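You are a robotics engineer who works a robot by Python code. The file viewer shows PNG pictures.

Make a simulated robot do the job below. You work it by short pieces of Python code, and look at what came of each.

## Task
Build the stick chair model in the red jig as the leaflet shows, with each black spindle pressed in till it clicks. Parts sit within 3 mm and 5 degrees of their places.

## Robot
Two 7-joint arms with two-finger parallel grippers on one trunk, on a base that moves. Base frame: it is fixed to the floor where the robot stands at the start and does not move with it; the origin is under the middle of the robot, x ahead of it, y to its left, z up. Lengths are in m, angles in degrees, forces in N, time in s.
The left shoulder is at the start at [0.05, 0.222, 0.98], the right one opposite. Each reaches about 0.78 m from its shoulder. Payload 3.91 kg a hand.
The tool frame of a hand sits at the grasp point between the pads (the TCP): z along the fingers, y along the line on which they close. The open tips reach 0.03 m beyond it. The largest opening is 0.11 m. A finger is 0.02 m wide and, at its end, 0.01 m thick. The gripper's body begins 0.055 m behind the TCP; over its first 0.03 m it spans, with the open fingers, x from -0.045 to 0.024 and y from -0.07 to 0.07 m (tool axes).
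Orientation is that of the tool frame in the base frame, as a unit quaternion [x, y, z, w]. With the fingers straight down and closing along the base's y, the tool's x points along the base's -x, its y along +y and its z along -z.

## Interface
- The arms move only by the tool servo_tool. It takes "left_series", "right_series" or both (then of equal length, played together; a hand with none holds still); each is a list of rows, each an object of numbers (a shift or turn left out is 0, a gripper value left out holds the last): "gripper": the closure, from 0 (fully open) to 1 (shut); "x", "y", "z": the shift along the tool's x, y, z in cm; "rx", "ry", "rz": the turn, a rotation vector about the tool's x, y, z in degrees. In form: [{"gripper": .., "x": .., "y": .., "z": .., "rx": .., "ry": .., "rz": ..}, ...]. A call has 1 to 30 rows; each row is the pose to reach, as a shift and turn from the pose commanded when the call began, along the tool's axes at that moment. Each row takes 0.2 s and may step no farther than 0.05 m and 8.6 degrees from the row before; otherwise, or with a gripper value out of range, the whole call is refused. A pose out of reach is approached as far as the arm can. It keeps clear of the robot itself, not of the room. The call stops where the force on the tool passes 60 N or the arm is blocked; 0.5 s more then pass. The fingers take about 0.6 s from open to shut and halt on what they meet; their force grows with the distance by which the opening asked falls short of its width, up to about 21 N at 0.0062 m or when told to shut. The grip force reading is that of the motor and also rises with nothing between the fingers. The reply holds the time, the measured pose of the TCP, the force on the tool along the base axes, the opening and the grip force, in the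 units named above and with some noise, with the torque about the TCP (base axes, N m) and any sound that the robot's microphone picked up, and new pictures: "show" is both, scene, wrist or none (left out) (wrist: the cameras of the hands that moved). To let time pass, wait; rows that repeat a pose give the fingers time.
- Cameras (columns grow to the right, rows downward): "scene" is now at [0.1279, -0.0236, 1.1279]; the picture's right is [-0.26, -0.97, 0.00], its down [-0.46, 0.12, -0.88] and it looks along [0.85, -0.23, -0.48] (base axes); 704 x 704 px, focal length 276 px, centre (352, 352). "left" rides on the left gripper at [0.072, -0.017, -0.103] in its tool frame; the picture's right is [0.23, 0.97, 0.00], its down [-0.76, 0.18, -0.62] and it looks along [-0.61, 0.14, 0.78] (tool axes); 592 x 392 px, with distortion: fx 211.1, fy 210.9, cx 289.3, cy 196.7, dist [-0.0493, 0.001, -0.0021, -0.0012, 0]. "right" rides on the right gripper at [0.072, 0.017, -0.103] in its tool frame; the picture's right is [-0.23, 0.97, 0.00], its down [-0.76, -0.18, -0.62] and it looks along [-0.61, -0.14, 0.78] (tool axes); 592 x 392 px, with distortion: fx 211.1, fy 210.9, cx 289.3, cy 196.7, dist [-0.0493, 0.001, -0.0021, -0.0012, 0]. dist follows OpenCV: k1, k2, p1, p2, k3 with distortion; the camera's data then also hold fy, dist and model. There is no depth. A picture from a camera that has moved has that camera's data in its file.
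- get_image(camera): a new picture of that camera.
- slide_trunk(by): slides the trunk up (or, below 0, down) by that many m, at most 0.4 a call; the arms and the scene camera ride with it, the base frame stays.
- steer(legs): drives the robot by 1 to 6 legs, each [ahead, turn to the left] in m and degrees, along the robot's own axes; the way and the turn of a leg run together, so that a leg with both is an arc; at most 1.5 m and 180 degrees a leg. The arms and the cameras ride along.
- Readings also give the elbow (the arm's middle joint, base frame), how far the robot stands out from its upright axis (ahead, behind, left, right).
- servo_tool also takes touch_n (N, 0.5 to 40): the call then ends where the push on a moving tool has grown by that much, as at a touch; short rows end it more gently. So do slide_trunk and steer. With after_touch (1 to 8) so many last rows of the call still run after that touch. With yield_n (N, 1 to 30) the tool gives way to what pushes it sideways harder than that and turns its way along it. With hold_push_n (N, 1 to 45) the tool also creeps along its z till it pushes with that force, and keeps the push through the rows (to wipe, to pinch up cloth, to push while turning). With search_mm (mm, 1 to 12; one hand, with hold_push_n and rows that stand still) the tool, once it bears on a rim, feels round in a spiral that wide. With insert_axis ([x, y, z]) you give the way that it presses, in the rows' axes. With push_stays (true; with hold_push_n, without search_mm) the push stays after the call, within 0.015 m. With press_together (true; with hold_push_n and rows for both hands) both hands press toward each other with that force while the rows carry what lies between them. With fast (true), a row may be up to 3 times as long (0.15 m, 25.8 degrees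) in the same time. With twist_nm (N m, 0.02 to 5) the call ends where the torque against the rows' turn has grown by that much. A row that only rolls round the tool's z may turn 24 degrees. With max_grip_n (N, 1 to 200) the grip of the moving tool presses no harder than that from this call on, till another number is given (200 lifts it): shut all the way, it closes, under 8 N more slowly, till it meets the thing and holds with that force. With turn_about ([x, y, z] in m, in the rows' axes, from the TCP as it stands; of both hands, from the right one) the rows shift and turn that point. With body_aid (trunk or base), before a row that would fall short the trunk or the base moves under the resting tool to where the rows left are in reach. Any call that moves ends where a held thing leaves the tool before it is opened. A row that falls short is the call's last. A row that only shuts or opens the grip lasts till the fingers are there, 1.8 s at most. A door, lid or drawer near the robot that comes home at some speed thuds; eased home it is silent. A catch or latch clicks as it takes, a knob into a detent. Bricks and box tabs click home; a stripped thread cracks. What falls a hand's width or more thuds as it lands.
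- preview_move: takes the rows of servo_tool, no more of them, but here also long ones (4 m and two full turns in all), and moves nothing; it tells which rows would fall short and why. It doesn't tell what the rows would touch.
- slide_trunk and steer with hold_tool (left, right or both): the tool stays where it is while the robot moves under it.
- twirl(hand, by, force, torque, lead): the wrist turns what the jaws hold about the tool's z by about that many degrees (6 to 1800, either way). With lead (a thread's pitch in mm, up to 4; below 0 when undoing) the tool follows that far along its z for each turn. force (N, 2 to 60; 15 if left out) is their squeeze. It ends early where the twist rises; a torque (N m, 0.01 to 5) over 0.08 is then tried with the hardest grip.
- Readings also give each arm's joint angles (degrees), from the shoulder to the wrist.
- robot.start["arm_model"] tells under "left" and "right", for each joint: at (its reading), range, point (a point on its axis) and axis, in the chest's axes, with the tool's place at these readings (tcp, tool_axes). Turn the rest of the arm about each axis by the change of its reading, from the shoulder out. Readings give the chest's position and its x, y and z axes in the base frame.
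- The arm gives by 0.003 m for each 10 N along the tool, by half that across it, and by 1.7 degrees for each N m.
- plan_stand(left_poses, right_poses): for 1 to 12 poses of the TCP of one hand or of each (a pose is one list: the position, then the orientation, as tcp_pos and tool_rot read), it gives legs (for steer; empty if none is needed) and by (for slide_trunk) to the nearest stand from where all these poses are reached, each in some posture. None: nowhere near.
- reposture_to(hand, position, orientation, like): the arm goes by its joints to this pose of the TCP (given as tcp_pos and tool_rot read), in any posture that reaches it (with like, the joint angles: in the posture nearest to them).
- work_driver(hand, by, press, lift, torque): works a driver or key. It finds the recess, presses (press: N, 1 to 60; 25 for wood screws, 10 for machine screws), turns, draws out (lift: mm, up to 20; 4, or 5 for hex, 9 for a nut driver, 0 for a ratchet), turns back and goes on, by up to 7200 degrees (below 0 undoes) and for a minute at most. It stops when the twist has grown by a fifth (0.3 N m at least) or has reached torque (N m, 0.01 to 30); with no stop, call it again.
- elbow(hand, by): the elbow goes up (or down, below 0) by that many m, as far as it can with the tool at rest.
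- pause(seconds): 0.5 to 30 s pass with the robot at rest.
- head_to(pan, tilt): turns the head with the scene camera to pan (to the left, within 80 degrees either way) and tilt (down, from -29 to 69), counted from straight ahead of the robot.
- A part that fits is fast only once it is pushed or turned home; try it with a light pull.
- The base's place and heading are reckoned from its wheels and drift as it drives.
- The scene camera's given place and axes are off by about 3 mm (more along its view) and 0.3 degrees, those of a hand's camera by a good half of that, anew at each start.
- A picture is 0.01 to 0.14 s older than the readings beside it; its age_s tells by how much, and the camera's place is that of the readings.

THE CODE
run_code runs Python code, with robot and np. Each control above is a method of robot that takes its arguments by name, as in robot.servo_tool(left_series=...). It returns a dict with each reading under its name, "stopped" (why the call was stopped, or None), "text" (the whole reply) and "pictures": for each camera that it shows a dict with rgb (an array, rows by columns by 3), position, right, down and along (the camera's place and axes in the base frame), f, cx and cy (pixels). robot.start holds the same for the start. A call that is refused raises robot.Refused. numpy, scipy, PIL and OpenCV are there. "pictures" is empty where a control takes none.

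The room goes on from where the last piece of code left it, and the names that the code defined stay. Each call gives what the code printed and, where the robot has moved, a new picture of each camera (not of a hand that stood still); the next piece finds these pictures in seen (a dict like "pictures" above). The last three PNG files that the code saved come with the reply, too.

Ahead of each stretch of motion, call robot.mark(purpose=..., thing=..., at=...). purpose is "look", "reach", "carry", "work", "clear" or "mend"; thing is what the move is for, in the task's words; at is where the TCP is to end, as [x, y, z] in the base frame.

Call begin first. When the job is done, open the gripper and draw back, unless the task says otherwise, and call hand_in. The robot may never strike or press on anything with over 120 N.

Request:
begin()

```text
The code runs in /workdir/runs/start0.
time_s: 0.0
left_tcp_pos: [0.45, 0.1168, 1.1304]
left_tool_rot: [-0.001, 1.0, 0.001, -0.001]
left_ft_force: [0.2, 0.2, 0.1]
left_moment: [-0.03, -0.04, -0.02]
left_finger_gap: 0.11
left_grip_force: 0.0
left_joint angles: [136.0, 15.6, -101.9, 56.1, -52.7, 115.2, -135.7]
left_elbow: [0.2526, 0.2843, 1.1885]
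right_tcp_pos: [0.3395, -0.2193, 1.1054]
right_tool_rot: [0.0, 1.0, 0.0, 0.0]
right_ft_force: [0.4, -0.4, 0.1]
right_moment: [0.02, -0.02, 0.04]
right_finger_gap: 0.1096
right_grip_force: 0.1
right_joint angles: [144.5, 45.6, -99.8, 94.7, -47.9, 115.2, -124.5]
right_elbow: [0.1827, -0.4214, 1.1567]
trunk travel left (down, up): [-0.222, 0.26]
robot x, y, heading: [-0.0025, 0.0001, 0.2]
stands out: [0.498, 0.293, 0.353, 0.488]
chest position: [0.0004, 0.0, 0.9813]
chest axes: [[1.0, 0.0, 0.0], [0.0, 1.0, 0.0], [0.0, 0.0, 1.0]]
head pan, tilt: [-15.0, 28.5]
at 0 s; pictures: scene, right, left
```

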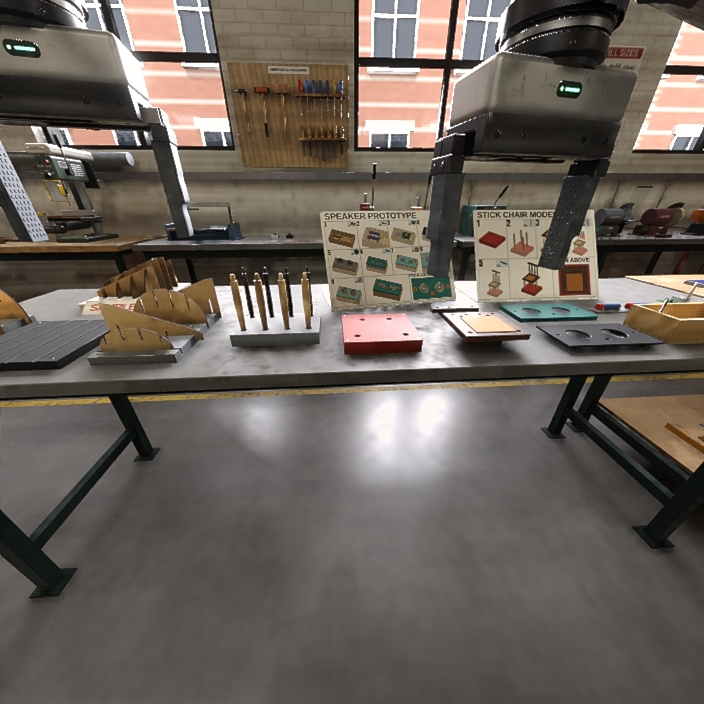

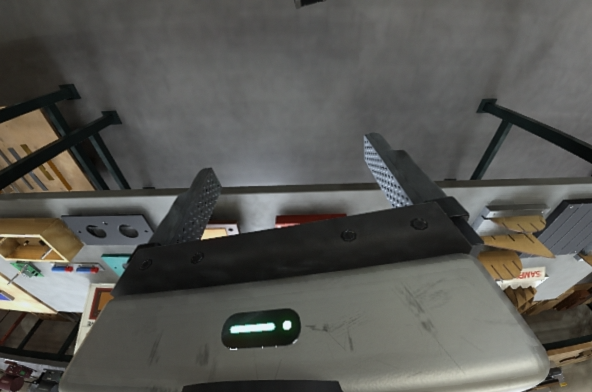

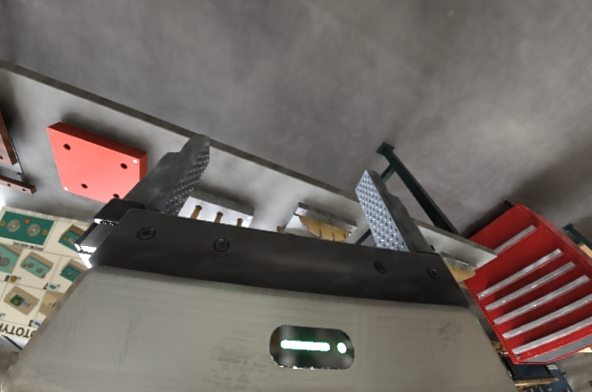

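```python
from PIL import Image
import cv2
print(robot.start.keys())
print(robot.start['arm_model'])
r=robot.get_image(camera='scene')
print(r.keys()); print(r['text'])
p=r['pictures']['scene']
print({k:v for k,v in p.items() if k!='rgb'})
def crop(p,box,s,name):
    a=p['rgb'] if isinstance(p,dict) else p
    im=Image.fromarray(np.asarray(a).astype(np.uint8)).crop(box)
    im=im.resize((int(im.width*s),int(im.height*s)),Image.LANCZOS); im.save(name)
crop(p,(460,190,620,320),6,'a.png')
crop(p,(210,240,560,380),4,'b.png')
```

```text
dict_keys(['stopped', 'text', 'time_s', 'left_tcp_pos', 'left_tool_rot', 'left_ft_force', 'left_moment', 'left_finger_gap', 'left_grip_force', 'left_joint angles', 'left_elbow', 'right_tcp_pos', 'right_tool_rot', 'right_ft_force', 'right_moment', 'right_finger_gap', 'right_grip_force', 'right_joint angles', 'right_elbow', 'trunk travel left (down, up)', 'robot x, y, heading', 'stands out', 'chest position', 'chest axes', 'head pan, tilt', 'pictures', 'arm_model'])
{'left': {'at': [135.99, 15.61, -101.86, 56.06, -52.67, 115.16, -135.71], 'range': [[-66.0, 170.0], [-23.0, 147.0], [-147.0, 147.0], [2.0, 144.0], [-164.0, 164.0], [-115.0, 115.0], [-172.0, 172.0]], 'point': [[0.05, 0.1578, 0.0], [0.05, 0.2222, 0.0], [0.1097, 0.2463, 0.0618], [0.2558, 0.2835, 0.2071], [0.3229, 0.2402, 0.2572], [0.4498, 0.1165, 0.3405], [0.4498, 0.1165, 0.2855]], 'axis': [[0.0, -1.0, 0.0], [-0.7192, 0.0, 0.6948], [-0.6692, -0.2691, -0.6927], [0.6654, 0.198, -0.7197], [-0.6481, 0.6317, -0.4254], [0.6981, 0.716, -0.0001], [-0.0001, 0.0002, 1.0]], 'slides': [False, False, False, False, False, False, False], 'tcp': [0.4498, 0.1165, 0.1505], 'tool_axes': [[-1.0, -0.0004, -0.0001], [-0.0004, 1.0, -0.0002], [0.0001, -0.0002, -1.0]]}, 'right': {'at': [144.5, 45.58, -99.85,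 94.67, -47.93, 115.16, -124.54], 'range': [[-66.0, 170.0], [-23.0, 147.0], [-147.0, 147.0], [2.0, 144.0], [-164.0, 164.0], [-115.0, 115.0], [-172.0, 172.0]], 'point': [[0.05, -0.1578, 0.0], [0.05, -0.2222, 0.0], [0.0863, -0.286, 0.0509], [0.1819, -0.421, 0.1791], [0.2382, -0.3654, 0.2304], [0.3386, -0.2194, 0.3138], [0.3387, -0.2194, 0.2588]], 'axis': [[0.0, -1.0, 0.0], [0.8141, 0.0, -0.5807], [0.4064, -0.7142, 0.5698], [-0.7312, 0.1197, 0.6716], [0.513, 0.7454, 0.4257], [-0.8237, 0.567, -0.0002], [0.0005, 0.0004, -1.0]], 'slides': [False, False, False, False, False, False, False], 'tcp': [0.3387, -0.2194, 0.1238], 'tool_axes': [[-1.0, -0.0001, -0.0005], [-0.0001, 1.0, 0.0004], [0.0005, 0.0004, -1.0]]}}
dict_keys(['stopped', 'text', 'taken', 'pictures'])
taken
{'position': array([ 0.1279, -0.0236,  1.1279]), 'right': array([-0.259 , -0.9659,  0.    ]), 'down': array([-0.4606,  0.1235, -0.879 ]), 'along': array([ 0.849 , -0.2277, -0.4768]), 'f': 275.8, 'cx': 352.0, 'cy': 352.0, 'age_s': 0.034}
at 0 s; pictures: a.png, b.png
```

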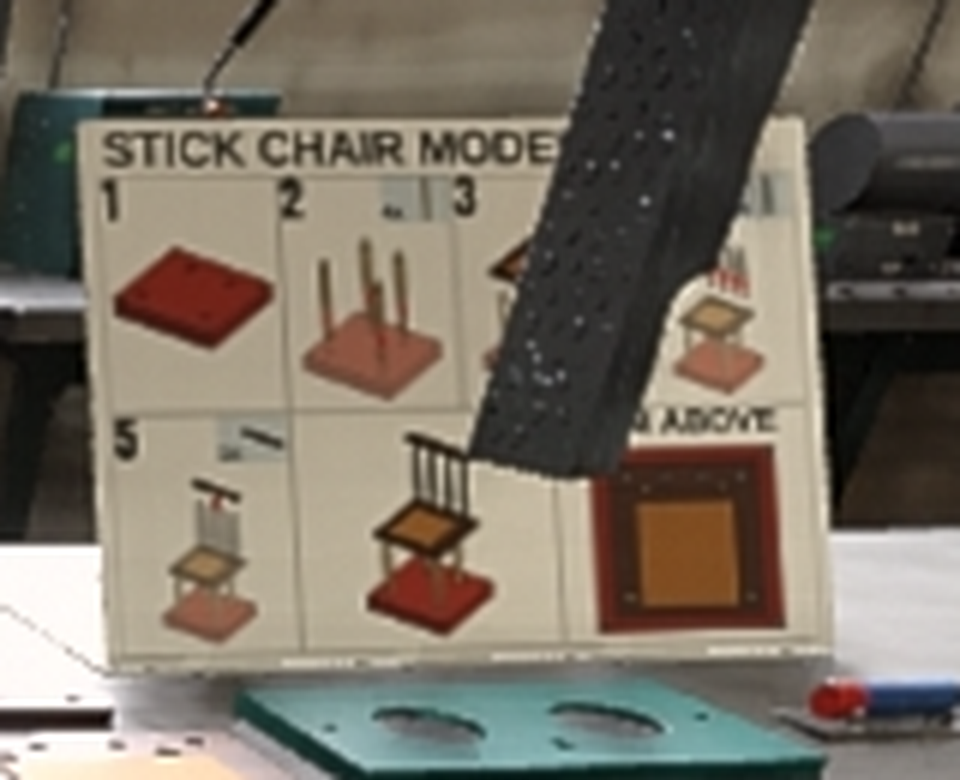

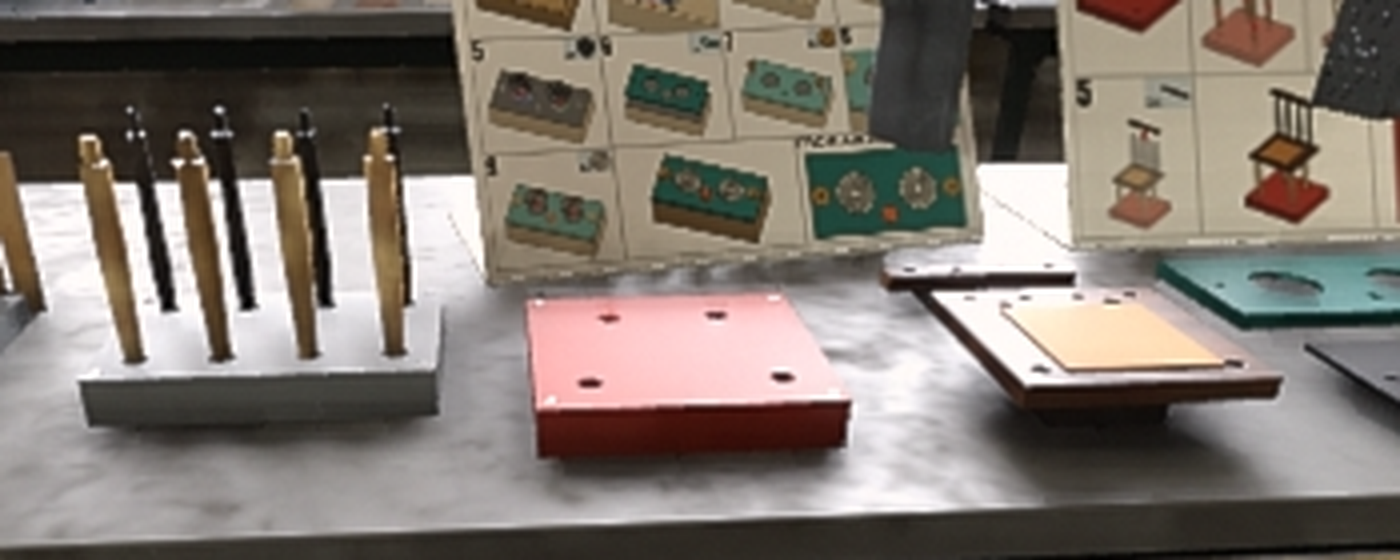

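```python
from scipy.spatial.transform import Rotation as Rot
from scipy.optimize import least_squares
np.set_printoptions(precision=4,suppress=True,linewidth=150)
def K_of(p):
    return np.array([[p['f'],0,p['cx']],[0,p.get('fy',p['f']),p['cy']],[0,0,1.]]), np.array(p.get('dist',[0,0,0,0,0]),float)
def Rc(p): return np.array([p['right'],p['down'],p['along']]).T
def ray(p,u,v):
    K,D=K_of(p)
    x=cv2.undistortPointsIter(np.array([[[u,v]]],float),K,D,None,None,(3,100,1e-9))[0,0]
    d=Rc(p)@np.array([x[0],x[1],1.]); return np.array(p['position']),d/np.linalg.norm(d)
def onz(p,u,v,z):
    o,d=ray(p,u,v); return o+d*(z-o[2])/d[2]
def proj(p,P):
    P=np.atleast_2d(np.array(P,float)); K,D=K_of(p)
    c=(P-np.array(p['position']))@Rc(p)
    return cv2.projectPoints(c,np.zeros(3),np.zeros(3),K,D)[0][:,0,:]
def tri(obs):
    A=np.zeros((3,3));b=np.zeros(3)
    for p,u,v in obs:
        o,d=ray(p,u,v);M=np.eye(3)-np.outer(d,d);A+=M;b+=M@o
    X=np.linalg.solve(A,b)
    return X,[np.round(proj(p,X)[0]-[u,v],1) for p,u,v in obs]
def snap(c,n=1):
    ps=[robot.get_image(camera=c)['pictures'][c] for i in range(n)]
    p=dict(ps[-1]); p['rgb']=np.mean([q['rgb'].astype(float) for q in ps],0).round().astype(np.uint8); return p
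S0=snap('scene',6);L0=snap('left',6);R0=snap('right',6)
print({k:v for k,v in L0.items() if k!='rgb'})
crop(L0,(0,100,280,340),5,'a.png')
crop(R0,(0,180,400,340),3.5,'b.png')
crop(S0,(330,290,550,370),7,'c.png')
```

```text
{'position': array([0.3767, 0.1001, 1.2337]), 'right': array([-0.2281,  0.9737, -0.0001]), 'down': array([0.7618, 0.1785, 0.6227]), 'along': array([ 0.6064,  0.142 , -0.7824]), 'f': 211.1, 'cx': 289.3, 'cy': 196.7, 'fy': 210.9, 'dist': array([-0.0493,  0.001 , -0.0021, -0.0012,  0.    ]), 'model': 'radial', 'age_s': 0.041}
at 0 s; pictures: a.png, b.png, c.png
```

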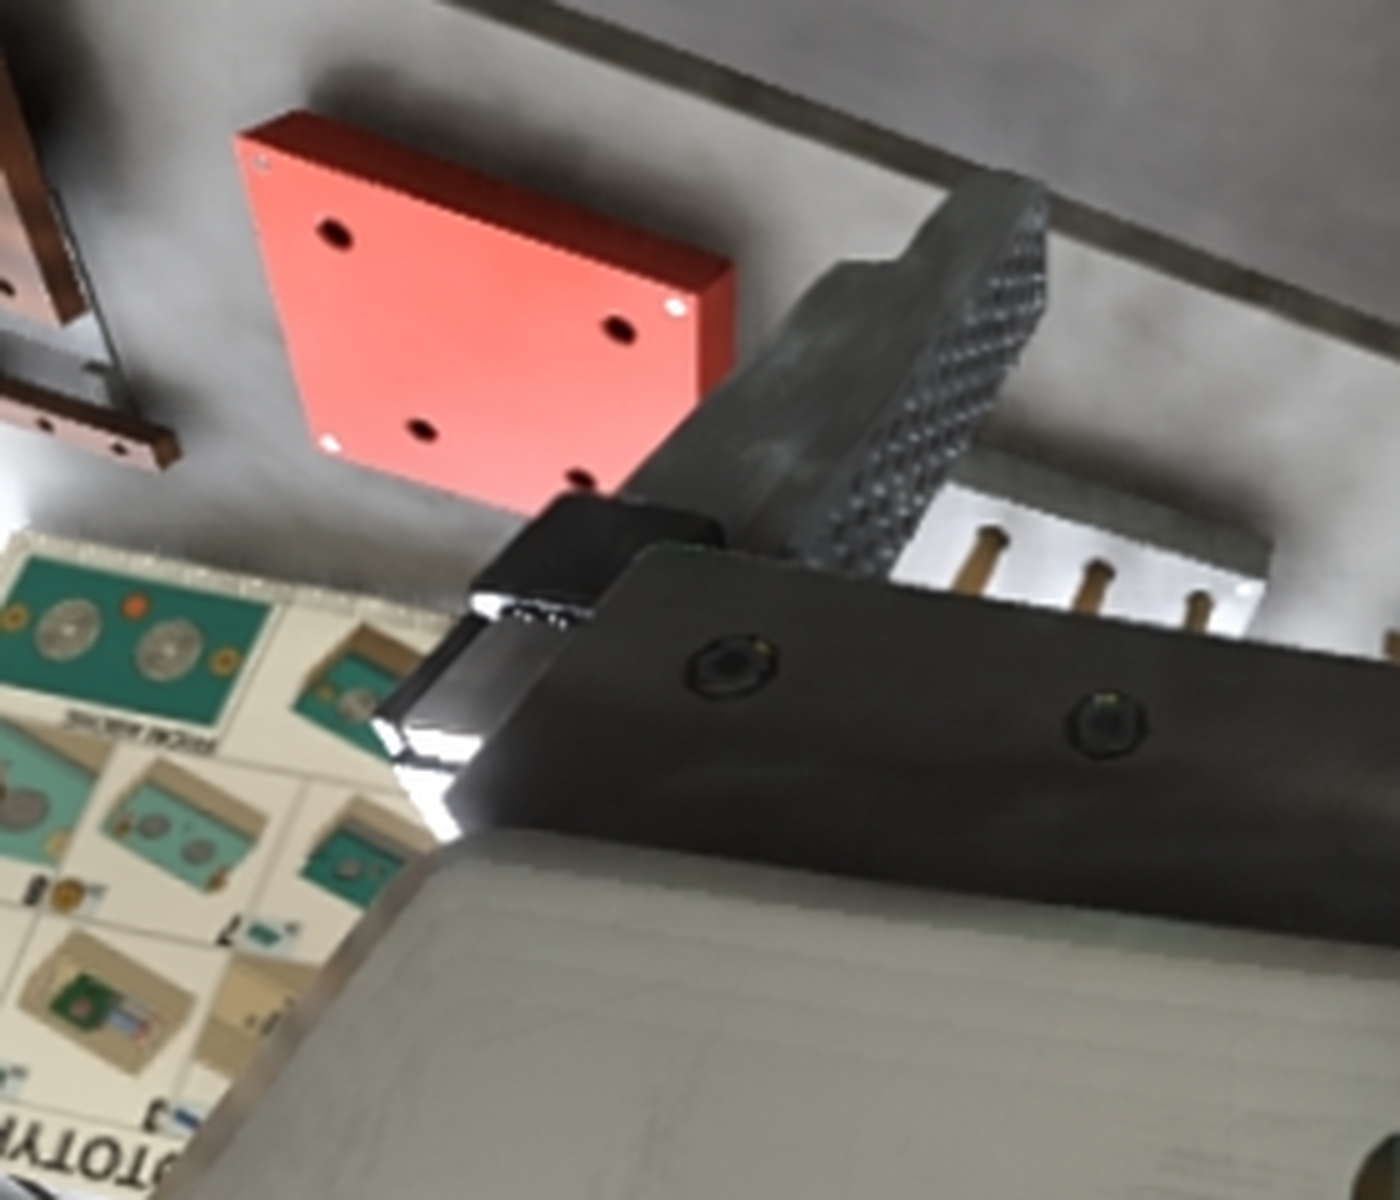

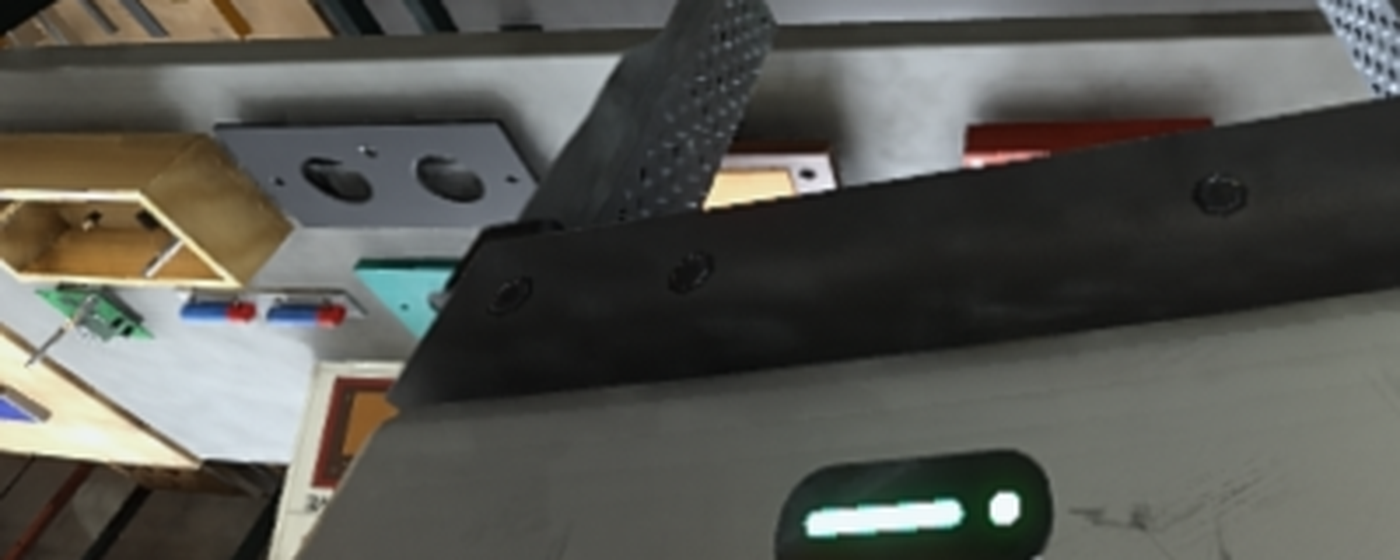

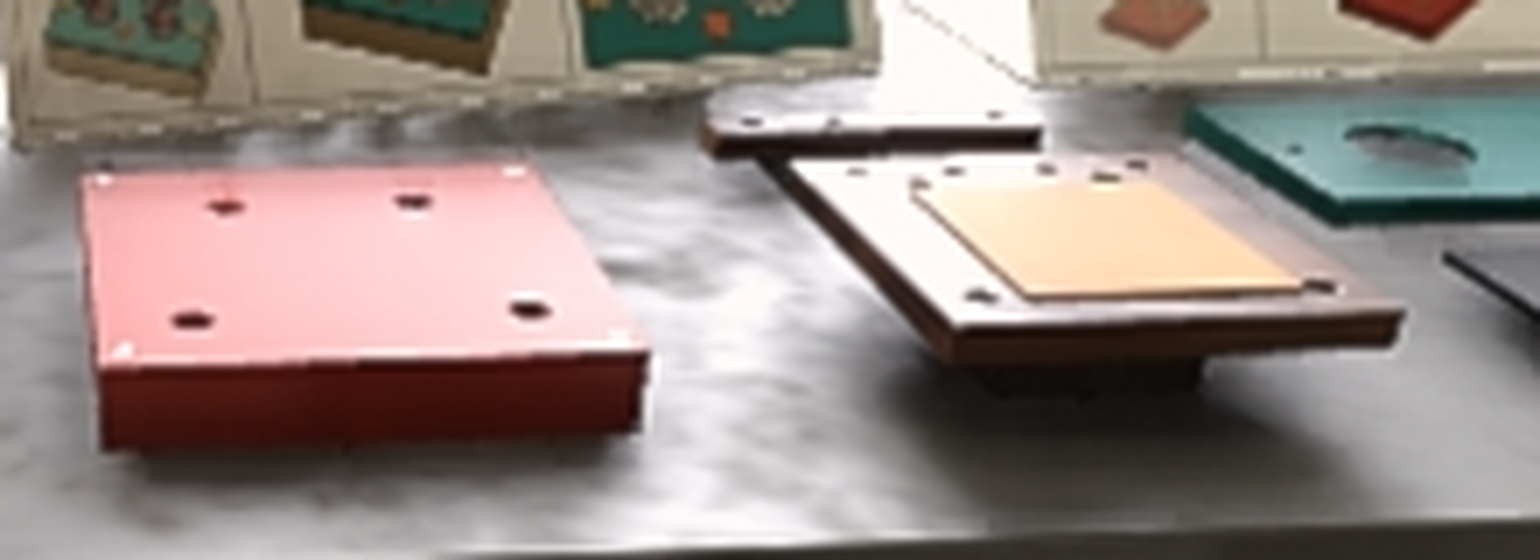

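```python
def c2(box,s,x,y): return box[0]+x/s,box[1]+y/s
sb=(330,290);lb=(0,100)
for n,s,l in [('FL',(192,320),(619,329)),('FR',(530,309),(335,234)),('BL',(226,206),(580,479)),('BR',(413,201),(422,429)),('cFL',(98,366),(696,297)),('cFR',(650,349),(236,138)),('cBR',(530,163),(317,450)),('bFL',(104,450),(737,262)),('bFR',(640,431),(298,110))]:
    print(n,*tri([(S0,*c2(sb,7,*s)),(L0,*c2(lb,5,*l))]))
```

```text
FL [ 0.6578 -0.1784  0.8697] [array([ 0.1, -0.1]), array([ 0.2, -0. ])]
FR [ 0.6377 -0.2845  0.8696] [array([ 0.1, -0.1]), array([0.1, 0. ])]
BL [ 0.7461 -0.2164  0.8702] [array([ 0.1, -0.2]), array([ 0.2, -0. ])]
BR [ 0.7332 -0.2827  0.8701] [array([ 0.1, -0.1]), array([0.1, 0. ])]
cFL [ 0.6347 -0.1428  0.8696] [array([ 0.3, -0.3]), array([ 0.5, -0.1])]
cFR [ 0.603  -0.3089  0.8691] [array([ 0.2, -0.2]), array([ 0.4, -0. ])]
cBR [ 0.7594 -0.3405  0.8694] [array([ 0., -0.]), array([-0.,  0.])]
bFL [ 0.6353 -0.1436  0.8394] [array([-0.1,  0. ]), array([-0.1,  0. ])]
bFR [ 0.603  -0.3092  0.8403] [array([ 0.1, -0.2]), array([ 0.2, -0. ])]
at 0 s; pictures: none, as the robot has not moved
```

```python
crop(S0,(220,255,330,355),11,'a.png')
for n,u,v,z in [('edgeL',0,388,.84),('edgeM',352,373,.84),('edgeR',700,357,.84),('rackFL',230,335,.87),('rackFR',319.5,332.5,.87),('rackBR',321,313,.87),('leg1',243.5,330,.87),('leg4',308.5,328,.87),('sp1',252,317,.87),('sp4',311,315,.87),
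 ('seatFL',*c2(sb,7,953,330),.88),('seatFR',*c2(sb,7,1405,311),.88),('seatBL',*c2(sb,7,785,160),.88),('seatBR',*c2(sb,7,1175,152),.88),('railL',*c2(sb,7,720,138),.88),('railR',*c2(sb,7,1042,127),.88),('leafL',478,302,.84),('leafR',598,300,.84),('leaf2L',332,311,.84),('leaf2R',455,300,.84)]:
    print(n,onz(S0,u,v,z))
print(onz(S0,35,595,0),onz(S0,76,570,0),onz(S0,640,530,0),onz(S0,670,547,0))
```

```text
edgeL [0.6727 0.4734 0.84  ]
edgeM [ 0.5589 -0.1392  0.84  ]
edgeR [ 0.4281 -0.8674  0.84  ]
rackFL [0.7332 0.0935 0.87  ]
rackFR [ 0.6952 -0.0999  0.87  ]
rackBR [ 0.818  -0.1235  0.87  ]
leg1 [0.7542 0.0667 0.87  ]
leg4 [ 0.727  -0.0791  0.87  ]
sp1 [0.8349 0.0518 0.87  ]
sp4 [ 0.8101 -0.096   0.87  ]
seatFL [ 0.5704 -0.3896  0.88  ]
seatFR [ 0.5465 -0.5311  0.88  ]
seatBL [ 0.7122 -0.4186  0.88  ]
seatBR [ 0.6824 -0.5619  0.88  ]
railL [ 0.7394 -0.4076  0.88  ]
railR [ 0.7186 -0.5323  0.88  ]
leafL [ 0.8663 -0.6506  0.84  ]
leafR [ 0.7802 -1.0533  0.84  ]
leaf2L [ 0.9066 -0.17    0.84  ]
leaf2R [ 0.9045 -0.5897  0.84  ]
[0.7957 0.87   0.    ] [0.8443 0.7817 0.    ] [ 0.4317 -1.273   0.    ] [ 0.3587 -1.3115  0.    ]
at 0 s; pictures: a.png
```

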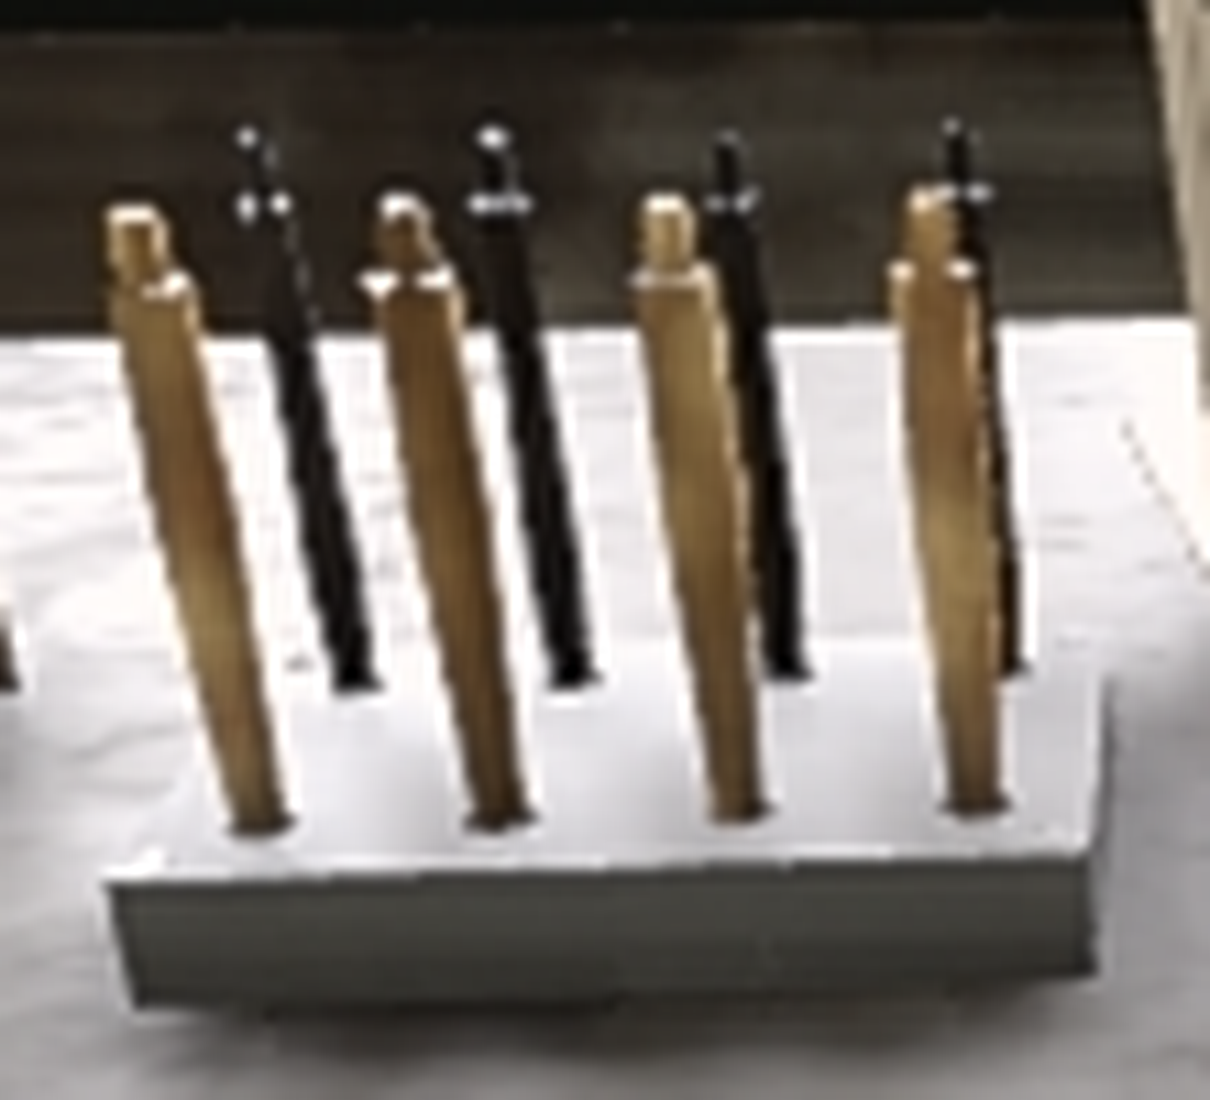

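```python
AM=robot.start['arm_model']
def fk(h,q,full=False):
    m=AM[h];R=np.eye(3);t=np.zeros(3);pts=[]
    for i in range(7):
        a=np.array(m['axis'][i]);a=a/np.linalg.norm(a);p=np.array(m['point'][i])
        pts.append(R@p+t)
        Ri=Rot.from_rotvec(a*np.radians(q[i]-m['at'][i])).as_matrix()
        t=R@(p-Ri@p)+t;R=R@Ri
    P=R@np.array(m['tcp'])+t;T=R@np.array(m['tool_axes']).T
    return (P,T,np.array(pts)) if full else (P,T)
def ik(h,P,T,q0=None,w=0.002):
    m=AM[h];lo,hi=np.array(m['range']).T;mid=(lo+hi)/2
    q0=np.clip(np.array(m['at'] if q0 is None else q0),lo+1,hi-1)
    def f(q):
        p,t=fk(h,q);return np.r_[(p-P)*10,Rot.from_matrix(t@T.T).as_rotvec(),w*10*((q-mid)/(hi-lo)*2)**3]
    s=least_squares(f,q0,bounds=(lo,hi),max_nfev=60);p,t,pts=fk(h,s.x,True)
    return s.x,np.linalg.norm(p-P),np.degrees(Rot.from_matrix(t@T.T).magnitude()),pts
def frame(x,z):
    z=np.array(z,float);z/=np.linalg.norm(z);x=np.array(x,float);x-=z*(x@z);x/=np.linalg.norm(x);return np.array([x,np.cross(z,x),z]).T
def test(u0,v0,zc):
    print('stand',u0,v0,zc)
    for h,n,P,T in [('left','leg4',(.729,.056,.94),frame((0,-1,0),(0,0,-1))),('left','sp1',(.811,.204,.95),frame((0,-1,0),(0,0,-1))),('left','BR',(.773,-.143,.94),frame((0,-1,0),(0,0,-1))),('left','FL',(.68,-.055,1.1),frame((0,-1,0),(0,0,-1))),('left','spR',(.795,-.16,1.07),frame((0,-1,0),(0,0,-1))),('left','spL',(.795,-.06,1.12),frame((0,-1,0),(0,0,-1))),
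        ('right','seat',(.63,-.35,.875),frame((0,1,0),(1,0,0))),('right','seatP',(.655,-.11,.98),frame((0,1,0),(1,0,0))),('right','seat-',(.63,-.35,.875),frame((0,-1,0),(1,0,0))),('right','seatP-',(.655,-.11,.98),frame((0,-1,0),(1,0,0))),('right','rail',(.803,-.33,.895),frame((0,1,0),(0,0,-1))),('right','railP',(.795,-.11,1.15),frame((0,1,0),(0,0,-1)))]:
        q,e,er,pts=ik(h,np.array(P)-[u0,v0,zc],T,None if 'seat' not in n else [0,20,0,90,0,0,0])
        print(h,n,q.round(0),round(e,4),round(er,1),'elbow',(pts[3]+[0,0,zc]).round(2))
test(.27,-.11,1.18);test(.24,-.11,1.18)
```

```text
stand 0.27 -0.11 1.18
left leg4 [  91.   40. -100.   98.  -91.   80.  -32.] 0.0 0.0 elbow [0.29 0.4  1.18]
left sp1 [ 89.  45. -97.  71. -88.  83. -65.] 0.0 0.0 elbow [0.27 0.42 1.18]
left BR [ 89.   1. -99.  62. -87.  81. -29.] 0.0 0.0 elbow [0.35 0.21 1.17]
left FL [ 117.   23. -102.   99.  -66.   86.  -18.] 0.0 0.0 elbow [0.3  0.32 1.3 ]
left spR [104.  -7. -99.  47. -73.  91. -37.] 0.0 0.0 elbow [0.34 0.17 1.25]
left spL [ 113.   10. -104.   62.  -66.   92.  -40.] 0.0 0.0 elbow [0.32 0.26 1.29]
right seat [-30.  37. -23. 120.  89.  38.  23.] 0.0001 0.0 elbow [-0.06 -0.4   0.96]
right seatP [  1.   6. -60. 119. 107.  64. -27.] 0.0 0.0 elbow [ 0.06 -0.24  0.88]
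right seat- [-37.   3.   2. 120.   3.   7. -90.] 0.0 0.0 elbow [-0.11 -0.24  0.93]
right seatP- [  4.   8. -62. 119. -72. -68. -25.] 0.0 0.0 elbow [ 0.08 -0.25  0.88]
right rail [ 83.  36. -97.  74. -93.  78. -51.] 0.0 0.0 elbow [ 0.3  -0.38  1.15]
right railP [ 114.   -0. -103.   50.  -63.   96.  -41.] 0.0 0.0 elbow [ 0.32 -0.2   1.3 ]
stand 0.24 -0.11 1.18
left leg4 [  90.   36. -100.   89.  -89.   80.  -37.] 0.0 0.0 elbow [0.3  0.38 1.18]
left sp1 [ 89.  39. -97.  58. -87.  83. -70.] 0.0 0.0 elbow [0.3  0.39 1.17]
left BR [ 88.  -4. -97.  50. -87.  83. -37.] 0.0 0.0 elbow [0.35 0.18 1.16]
left FL [ 116.   21. -103.   91.  -66.   87.  -23.] 0.0 0.0 elbow [0.31 0.31 1.3 ]
left spR [101. -15. -96.  27. -78.  95. -48.] 0.0001 0.1 elbow [0.33 0.13 1.23]
left spL [ 110.    5. -103.   49.  -68.   95.  -47.] 0.0 0.0 elbow [0.33 0.23 1.28]
right seat [-24.  37. -24. 117.  94.  37.  19.] 0.0 0.0 elbow [-0.03 -0.39  0.95]
right seatP [  6.   6. -58. 116. 111.  63. -26.] 0.0 0.0 elbow [ 0.09 -0.24  0.88]
right seat- [-31.   2.   2. 117.  -6.   4. -81.] 0.0 0.0 elbow [-0.09 -0.24  0.91]
right seatP- [  9.   8. -61. 115. -67. -68. -24.] 0.0 0.0 elbow [ 0.11 -0.25  0.89]
right rail [ 83.  30. -96.  62. -91.  78. -57.] 0.0 0.0 elbow [ 0.31 -0.36  1.14]
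right railP [ 111.   -7. -100.   32.  -68.  101.  -51.] 0.0 0.1 elbow [ 0.33 -0.16  1.28]
at 0 s; pictures: none, as the robot has not moved
```

```python
robot.mark(purpose='reach',thing='stand at the red jig',at=[0.45,0.117,1.33])
st=robot.slide_trunk(by=0.2)
print(st['text'])
S1=snap('scene',6);L1=snap('left',6);R1=snap('right',6)
crop(S1,(330,360,550,460),7,'c.png')
crop(S1,(440,260,620,390),7,'a.png')
```

```text
time_s: 2.9
left_tcp_pos: [0.4501, 0.1169, 1.3282]
left_tool_rot: [-0.001, 1.0, 0.001, -0.001]
left_ft_force: [-0.2, 0.1, 0.1]
left_moment: [0.01, -0.03, 0.04]
left_finger_gap: 0.11
left_grip_force: 0.0
left_joint angles: [136.0, 15.8, -102.0, 56.4, -52.6, 115.0, -135.6]
left_elbow: [0.2553, 0.2837, 1.3877]
right_tcp_pos: [0.3387, -0.2196, 1.3031]
right_tool_rot: [0.0, 1.0, 0.0, 0.0]
right_ft_force: [-0.6, -0.7, 0.2]
right_moment: [-0.02, -0.01, 0.02]
right_finger_gap: 0.1096
right_grip_force: 0.1
right_joint angles: [144.4, 45.7, -99.7, 94.8, -48.0, 115.1, -124.4]
right_elbow: [0.186, -0.4202, 1.3561]
trunk travel left (down, up): [-0.422, 0.06]
robot x, y, heading: [-0.0025, 0.0001, 0.2]
stands out: [0.498, 0.293, 0.353, 0.488]
chest position: [-0.0007, 0.0002, 1.1801]
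chest axes: [[1.0, 0.0, -0.0002], [0.0, 1.0, 0.0], [0.0002, 0.0, 1.0]]
head pan, tilt: [-15.0, 28.5]
at 3 s; pictures: scene, right, left, c.png, a.png
```

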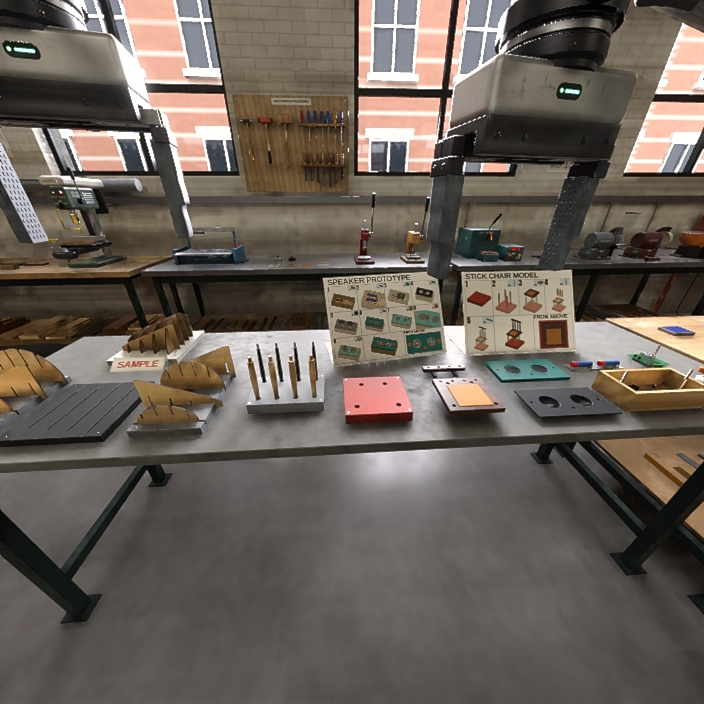

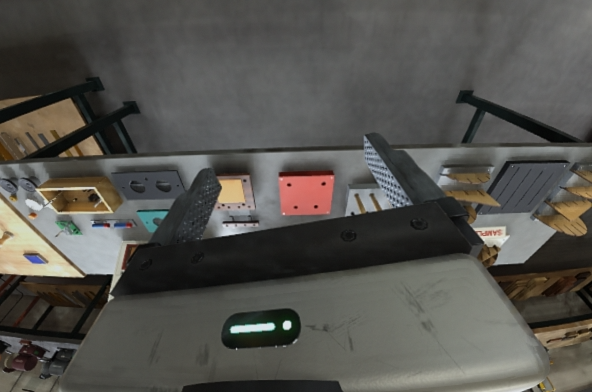

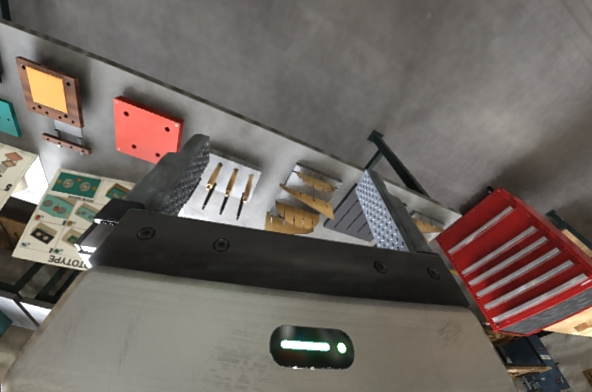

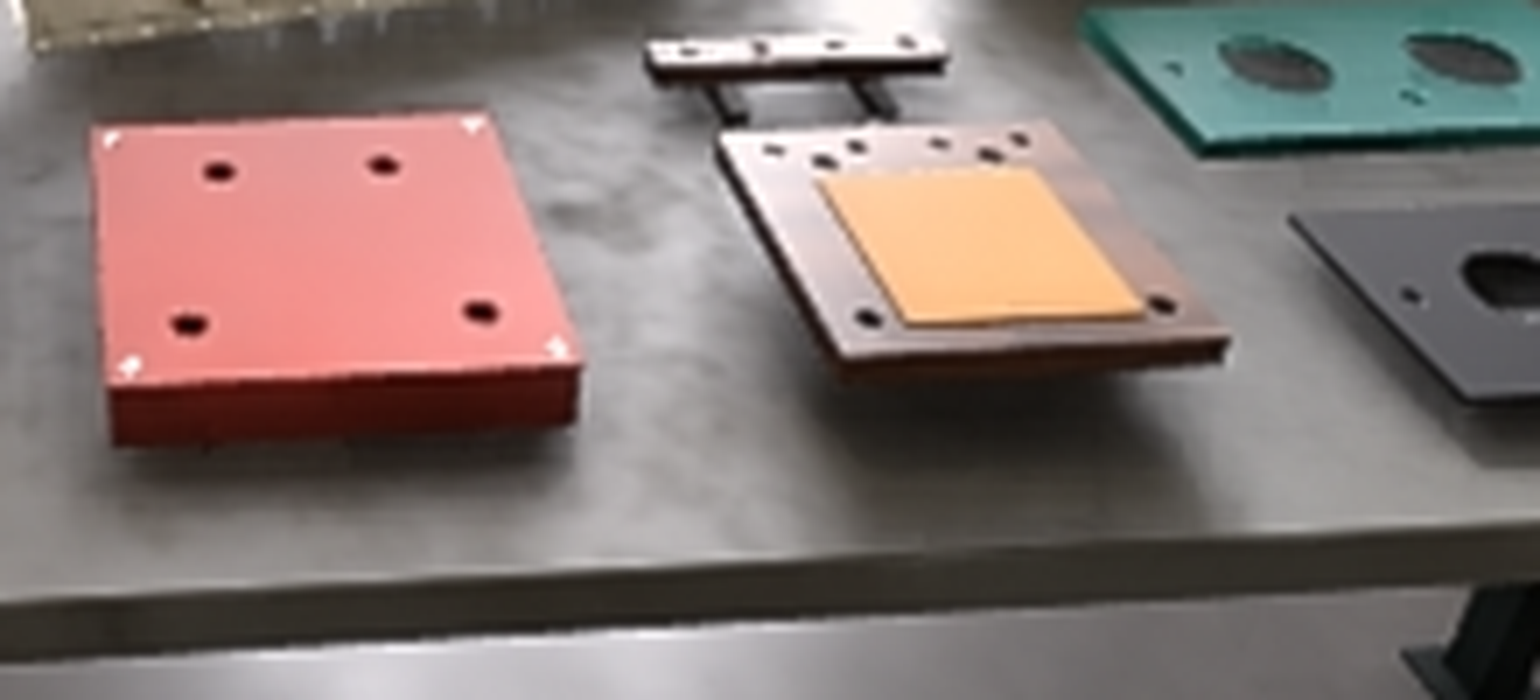

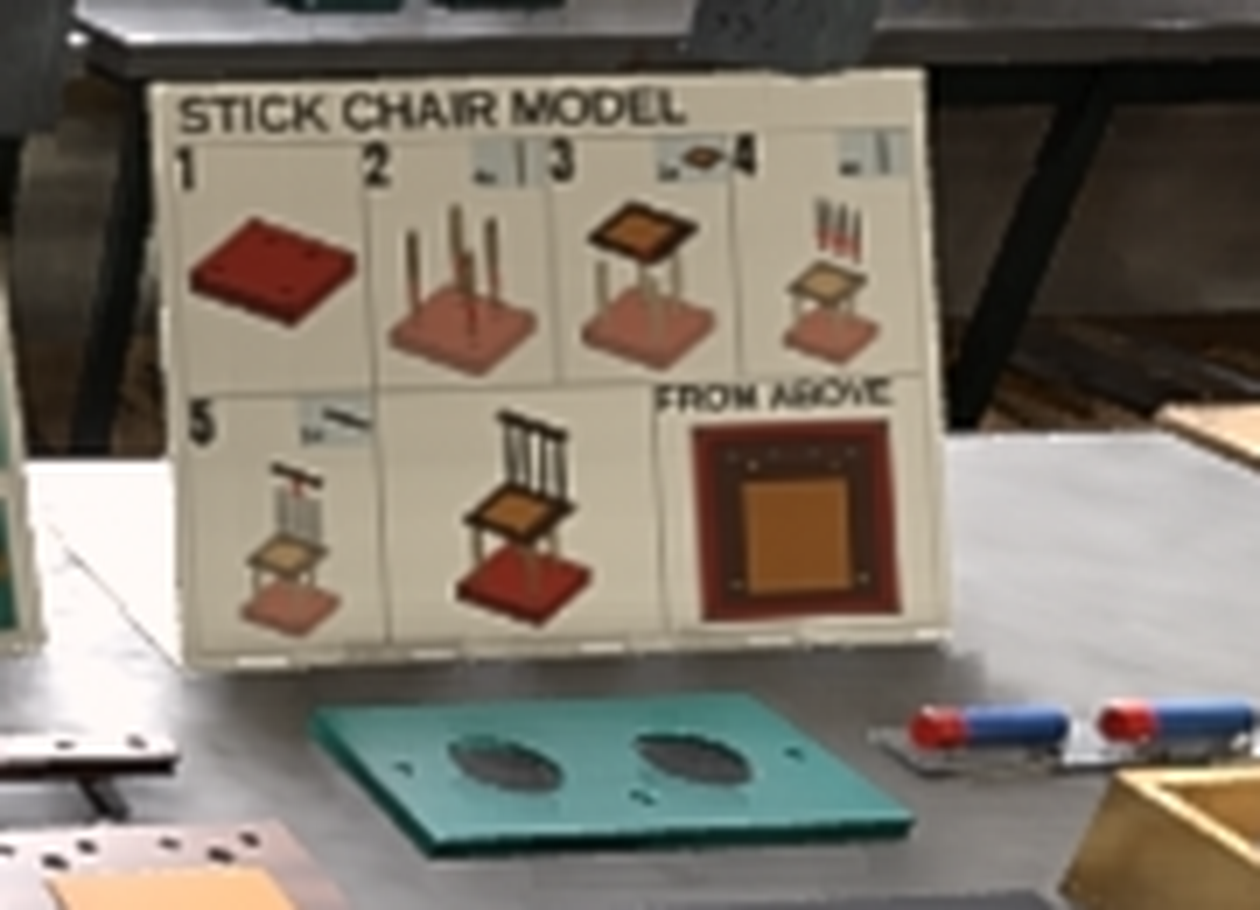

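```python
s1=(330,360)
th=np.radians(-10.7);U=np.array([np.cos(th),np.sin(th),0]);V=np.array([-np.sin(th),np.cos(th),0]);Z=np.array([0,0,1.])
B=np.array([U,V,Z])
for n,a,b in [('FL',(192,320),(189,324)),('FR',(530,309),(481,312)),('BL',(226,206),(219,172)),('BR',(413,201),(384,165)),('sFL',(982,296),(869,317)),('sFR',(1320,287),(1161,305)),('sBL',(920,183),(825,161)),('sBR',(1105,177),(990,154)),('s1',(857,172),(774,150)),('s4',(1136,164),(1020,139)),('cFL',(953,330),(840,358)),('cFR',(1405,311),(1232,338)),('cFRb',(1398,345),(1226,361)),('r1',(751,122),(688,51)),('r4',(994,115),(906,42)),('rFR',(1042,127),(948,54)),('rFRb',(1040,150),(945,72))]:
    X,e=tri([(S0,*c2(sb,7,*a)),(S1,*c2(s1,7,*b))]);print(n,X,B@X,e)
print(B@onz(S1,*c2(s1,7,0,604),.84),B@onz(S1,*c2(s1,7,1540,522),.84))
def pose(P,T): return [float(x) for x in P]+[float(x) for x in Rot.from_matrix(T).as_quat()]
Td=frame((0,-1,0),(0,0,-1))
for u0,v0 in [(.27,-.11),(.27,-.08),(.25,-.11)]:
  o=np.array([u0,v0,0])
  for sx in (1,-1):
    r=robot.plan_stand(left_poses=[pose(np.array(p)-o,Td) for p in [(.729,.056,.94),(.811,.204,.95),(.773,-.143,.94),(.795,-.16,1.07),(.795,-.16,1.16)]],right_poses=[pose(np.array(p)-o,frame((0,sx,0),(1,0,0))) for p in [(.59,-.35,.875),(.63,-.35,.875),(.655,-.11,.98),(.62,-.11,.98)]])
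    print(u0,v0,sx,r['text'])
```

```text
FL [ 0.6612 -0.1795  0.8677] [ 0.683  -0.0536  0.8677] [array([ 0.2, -0. ]), array([-0.1, -0. ])]
FR [ 0.6381 -0.2849  0.8692] [ 0.6799 -0.1615  0.8692] [array([ 0.1, -0. ]), array([-0.1, -0. ])]
BL [ 0.7489 -0.2173  0.8687] [ 0.7763 -0.0745  0.8687] [array([ 0.1, -0. ]), array([-0.1, -0. ])]
BR [ 0.7364 -0.2844  0.8685] [ 0.7764 -0.1427  0.8685] [array([ 0.2, -0. ]), array([-0.1, -0. ])]
sFL [ 0.5854 -0.4101  0.8821] [ 0.6514 -0.2943  0.8821] [array([ 0.1, -0. ]), array([-0.1, -0. ])]
sFR [ 0.5639 -0.5153  0.8823] [ 0.6497 -0.4017  0.8823] [array([ 0.1, -0. ]), array([-0., -0.])]
sBL [ 0.6754 -0.4492  0.8817] [ 0.747  -0.316   0.8817] [array([-0.1, -0. ]), array([0.1, 0. ])]
sBR [ 0.6621 -0.5153  0.8823] [ 0.7463 -0.3834  0.8823] [array([ 0.1, -0. ]), array([-0.1, -0. ])]
s1 [ 0.6853 -0.4309  0.8839] [ 0.7534 -0.2962  0.8839] [array([0.3, 0. ]), array([-0.2, -0. ])]
s4 [ 0.6664 -0.5316  0.8839] [ 0.7536 -0.3986  0.8839] [array([0.3, 0. ]), array([-0.2, -0.1])]
cFL [ 0.5708 -0.3899  0.8798] [ 0.6332 -0.2771  0.8798] [array([ 0., -0.]), array([ 0., -0.])]
cFR [ 0.5422 -0.5265  0.8824] [ 0.6305 -0.4166  0.8824] [array([0.2, 0. ]), array([-0.1, -0.1])]
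cFRb [ 0.5435 -0.5294  0.8701] [ 0.6324 -0.4193  0.8701] [array([ 0., -0.]), array([ 0., -0.])]
r1 [ 0.789  -0.4523  0.8654] [ 0.8593 -0.2979  0.8654] [array([ 0.1, -0. ]), array([-0.1, -0. ])]
r4 [ 0.7697 -0.5522  0.8659] [ 0.8588 -0.3997  0.8659] [array([0.2, 0. ]), array([-0.1, -0. ])]
rFR [ 0.7601 -0.5685  0.8625] [ 0.8524 -0.4174  0.8625] [array([ 0.1, -0. ]), array([-0.1, -0. ])]
rFRb [ 0.7599 -0.5694  0.8527] [ 0.8524 -0.4184  0.8527] [array([ 0., -0.]), array([ 0., -0.])]
[0.5816 0.0167 0.84  ] [ 0.5782 -0.5074  0.84  ]
0.27 -0.11 1 legs: [[0.0, -15.0]]
by: 0.0
0.27 -0.11 -1 legs: [[0.0, -30.0]]
by: 0.0
0.27 -0.08 1 legs: [[0.0, -30.0]]
by: -0.1
0.27 -0.08 -1 legs: [[0.0, -30.0]]
by: 0.0
0.25 -0.11 1 legs: [[0.0, 45.0], [0.1061, 0.0], [0.0, -75.0]]
by: -0.1
0.25 -0.11 -1 legs: [[0.0, -30.0]]
by: 0.0
at 3 s; pictures: scene
```

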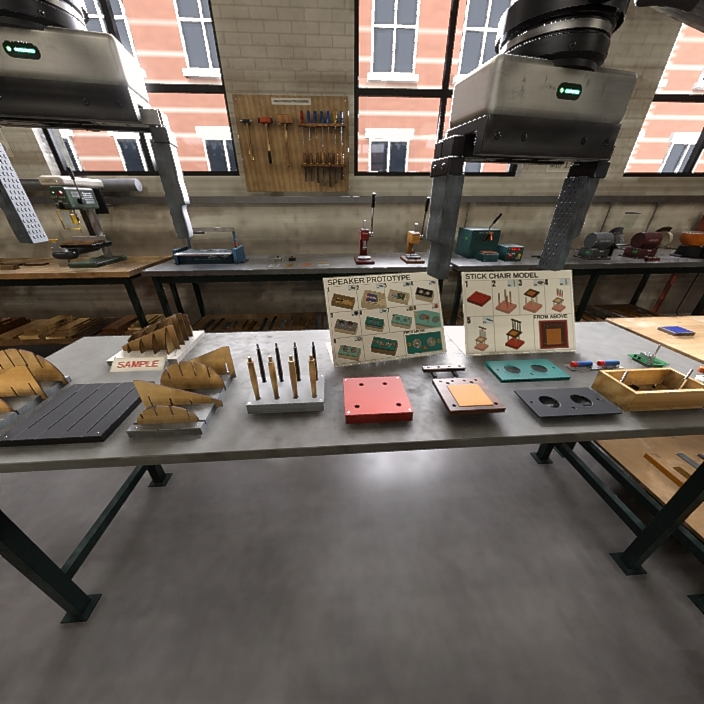

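```python
def ok(h,P,T):
    r=robot.plan_stand(**{h+'_poses':[pose(P,T)]}); return r['text'].replace('\n',' ')
o=np.array([.27,-.11,0])
for p in [(.729,.056,.94),(.811,.204,.95),(.773,-.143,.94),(.785,-.16,1.07),(.785,-.16,1.16)]: print(p,ok('left',np.array(p)-o,Td))
for sx in (1,-1):
  for p in [(.59,-.35,.875),(.63,-.35,.875),(.66,-.11,.98),(.62,-.11,.98),(.66,-.11,1.02),(.66,-.13,.98),(.62,-.13,.98)]: print(sx,p,ok('right',np.array(p)-o,frame((0,sx,0),(1,0,0))))
for p in [(.859,-.35,.88),(.785,-.11,1.13),(.785,-.11,1.17)]: print(p,ok('right',np.array(p)-o,frame((0,1,0),(0,0,-1))))
```

```text
(0.729, 0.056, 0.94) legs: [] by: 0.0
(0.811, 0.204, 0.95) legs: [[0.075, 0.0]] by: 0.0
(0.773, -0.143, 0.94) legs: [[0.075, 0.0]] by: 0.0
(0.785, -0.16, 1.07) legs: [[0.0, -45.0], [0.1061, 0.0], [0.0, 45.0]] by: 0.0
(0.785, -0.16, 1.16) legs: [[0.0, -45.0], [0.1061, 0.0], [0.0, 45.0]] by: 0.0
1 (0.59, -0.35, 0.875) legs: [] by: 0.0
1 (0.63, -0.35, 0.875) legs: [] by: 0.0
1 (0.66, -0.11, 0.98) legs: [] by: -0.1
1 (0.62, -0.11, 0.98) legs: [[-0.075, 0.0]] by: 0.0
1 (0.66, -0.11, 1.02) legs: [] by: 0.0
1 (0.66, -0.13, 0.98) legs: [] by: -0.1
1 (0.62, -0.13, 0.98) legs: [[-0.075, 0.0]] by: 0.0
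-1 (0.59, -0.35, 0.875) legs: [] by: 0.0
-1 (0.63, -0.35, 0.875) legs: [] by: 0.0
-1 (0.66, -0.11, 0.98) legs: [] by: 0.0
-1 (0.62, -0.11, 0.98) legs: [] by: 0.0
-1 (0.66, -0.11, 1.02) legs: [] by: 0.0
-1 (0.66, -0.13, 0.98) legs: [] by: 0.0
-1 (0.62, -0.13, 0.98) legs: [] by: 0.0
(0.859, -0.35, 0.88) legs: [[0.075, 0.0]] by: -0.1
(0.785, -0.11, 1.13) legs: [[0.075, 0.0]] by: 0.0
(0.785, -0.11, 1.17) legs: [[0.0, 45.0], [0.1061, 0.0], [0.0, -45.0]] by: 0.0
at 3 s; pictures: scene
```

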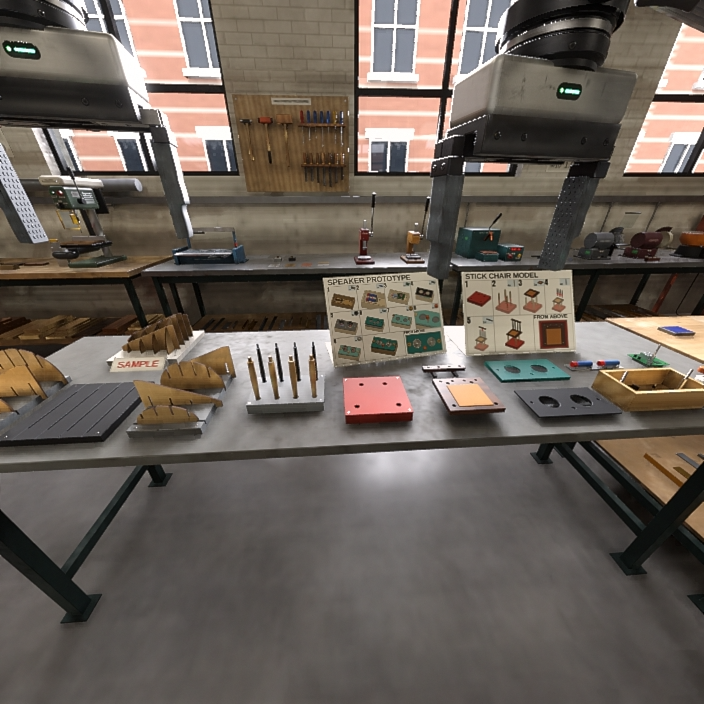

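```python
def cur(h,s=None):
    s=s or st; return np.array(s[h+'_tcp_pos'],float),Rot.from_quat(s[h+'_tool_rot']).as_matrix()
def row(P0,T0,P,T,g=None):
    d=T0.T@(np.array(P)-P0)*100;rv=np.degrees(Rot.from_matrix(T0.T@T).as_rotvec())
    r=dict(x=float(d[0]),y=float(d[1]),z=float(d[2]),rx=float(rv[0]),ry=float(rv[1]),rz=float(rv[2]))
    if g is not None:r['gripper']=float(g)
    return r
def prev(h,poses):
    P0,T0=cur(h);return robot.preview_move(**{h+'_series':[row(P0,T0,P,T) for P,T in poses]})['text']
for u0,v0 in [(.30,-.10)]:
  o=np.array([u0,v0,0])
  print(prev('left',[(np.array(p)-o,Td) for p in [(.729,.056,.94),(.811,.204,.95),(.773,-.143,.94),(.785,-.16,1.07),(.785,-.16,1.16)]]))
  print(prev('right',[(np.array(p)-o,frame((0,1,0),(0,0,-1))) for p in [(.859,-.35,.88),(.785,-.11,1.13),(.785,-.11,1.17)]]))
  for sx in (1,-1):
    print(sx,prev('right',[(np.array(p)-o,frame((0,sx,0),(1,0,0))) for p in [(.58,-.35,.875),(.63,-.35,.875),(.63,-.35,1.02),(.66,-.11,1.02),(.66,-.11,.98),(.62,-.11,.98)]]))
```

```text
every row is in reach
every row is in reach
1 right hand would fall short: row 1, 2, 3, 4, 5, 6 (row 1: joint 4 at its end (1 is at the shoulder); short by 0.274 m and 76.0 degrees; the last pose is in reach with the trunk moved by -0.1 m; with body_aid the robot looks for a place from which the rows are in reach)
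-1 right hand would fall short: row 1, 2, 3, 4, 5, 6 (row 1: joint 4 at its end (1 is at the shoulder); short by 0.278 m and 77.0 degrees; the last pose is in reach with the trunk moved by -0.1 m; with body_aid the robot looks for a place from which the rows are in reach)
at 3 s; pictures: scene
```

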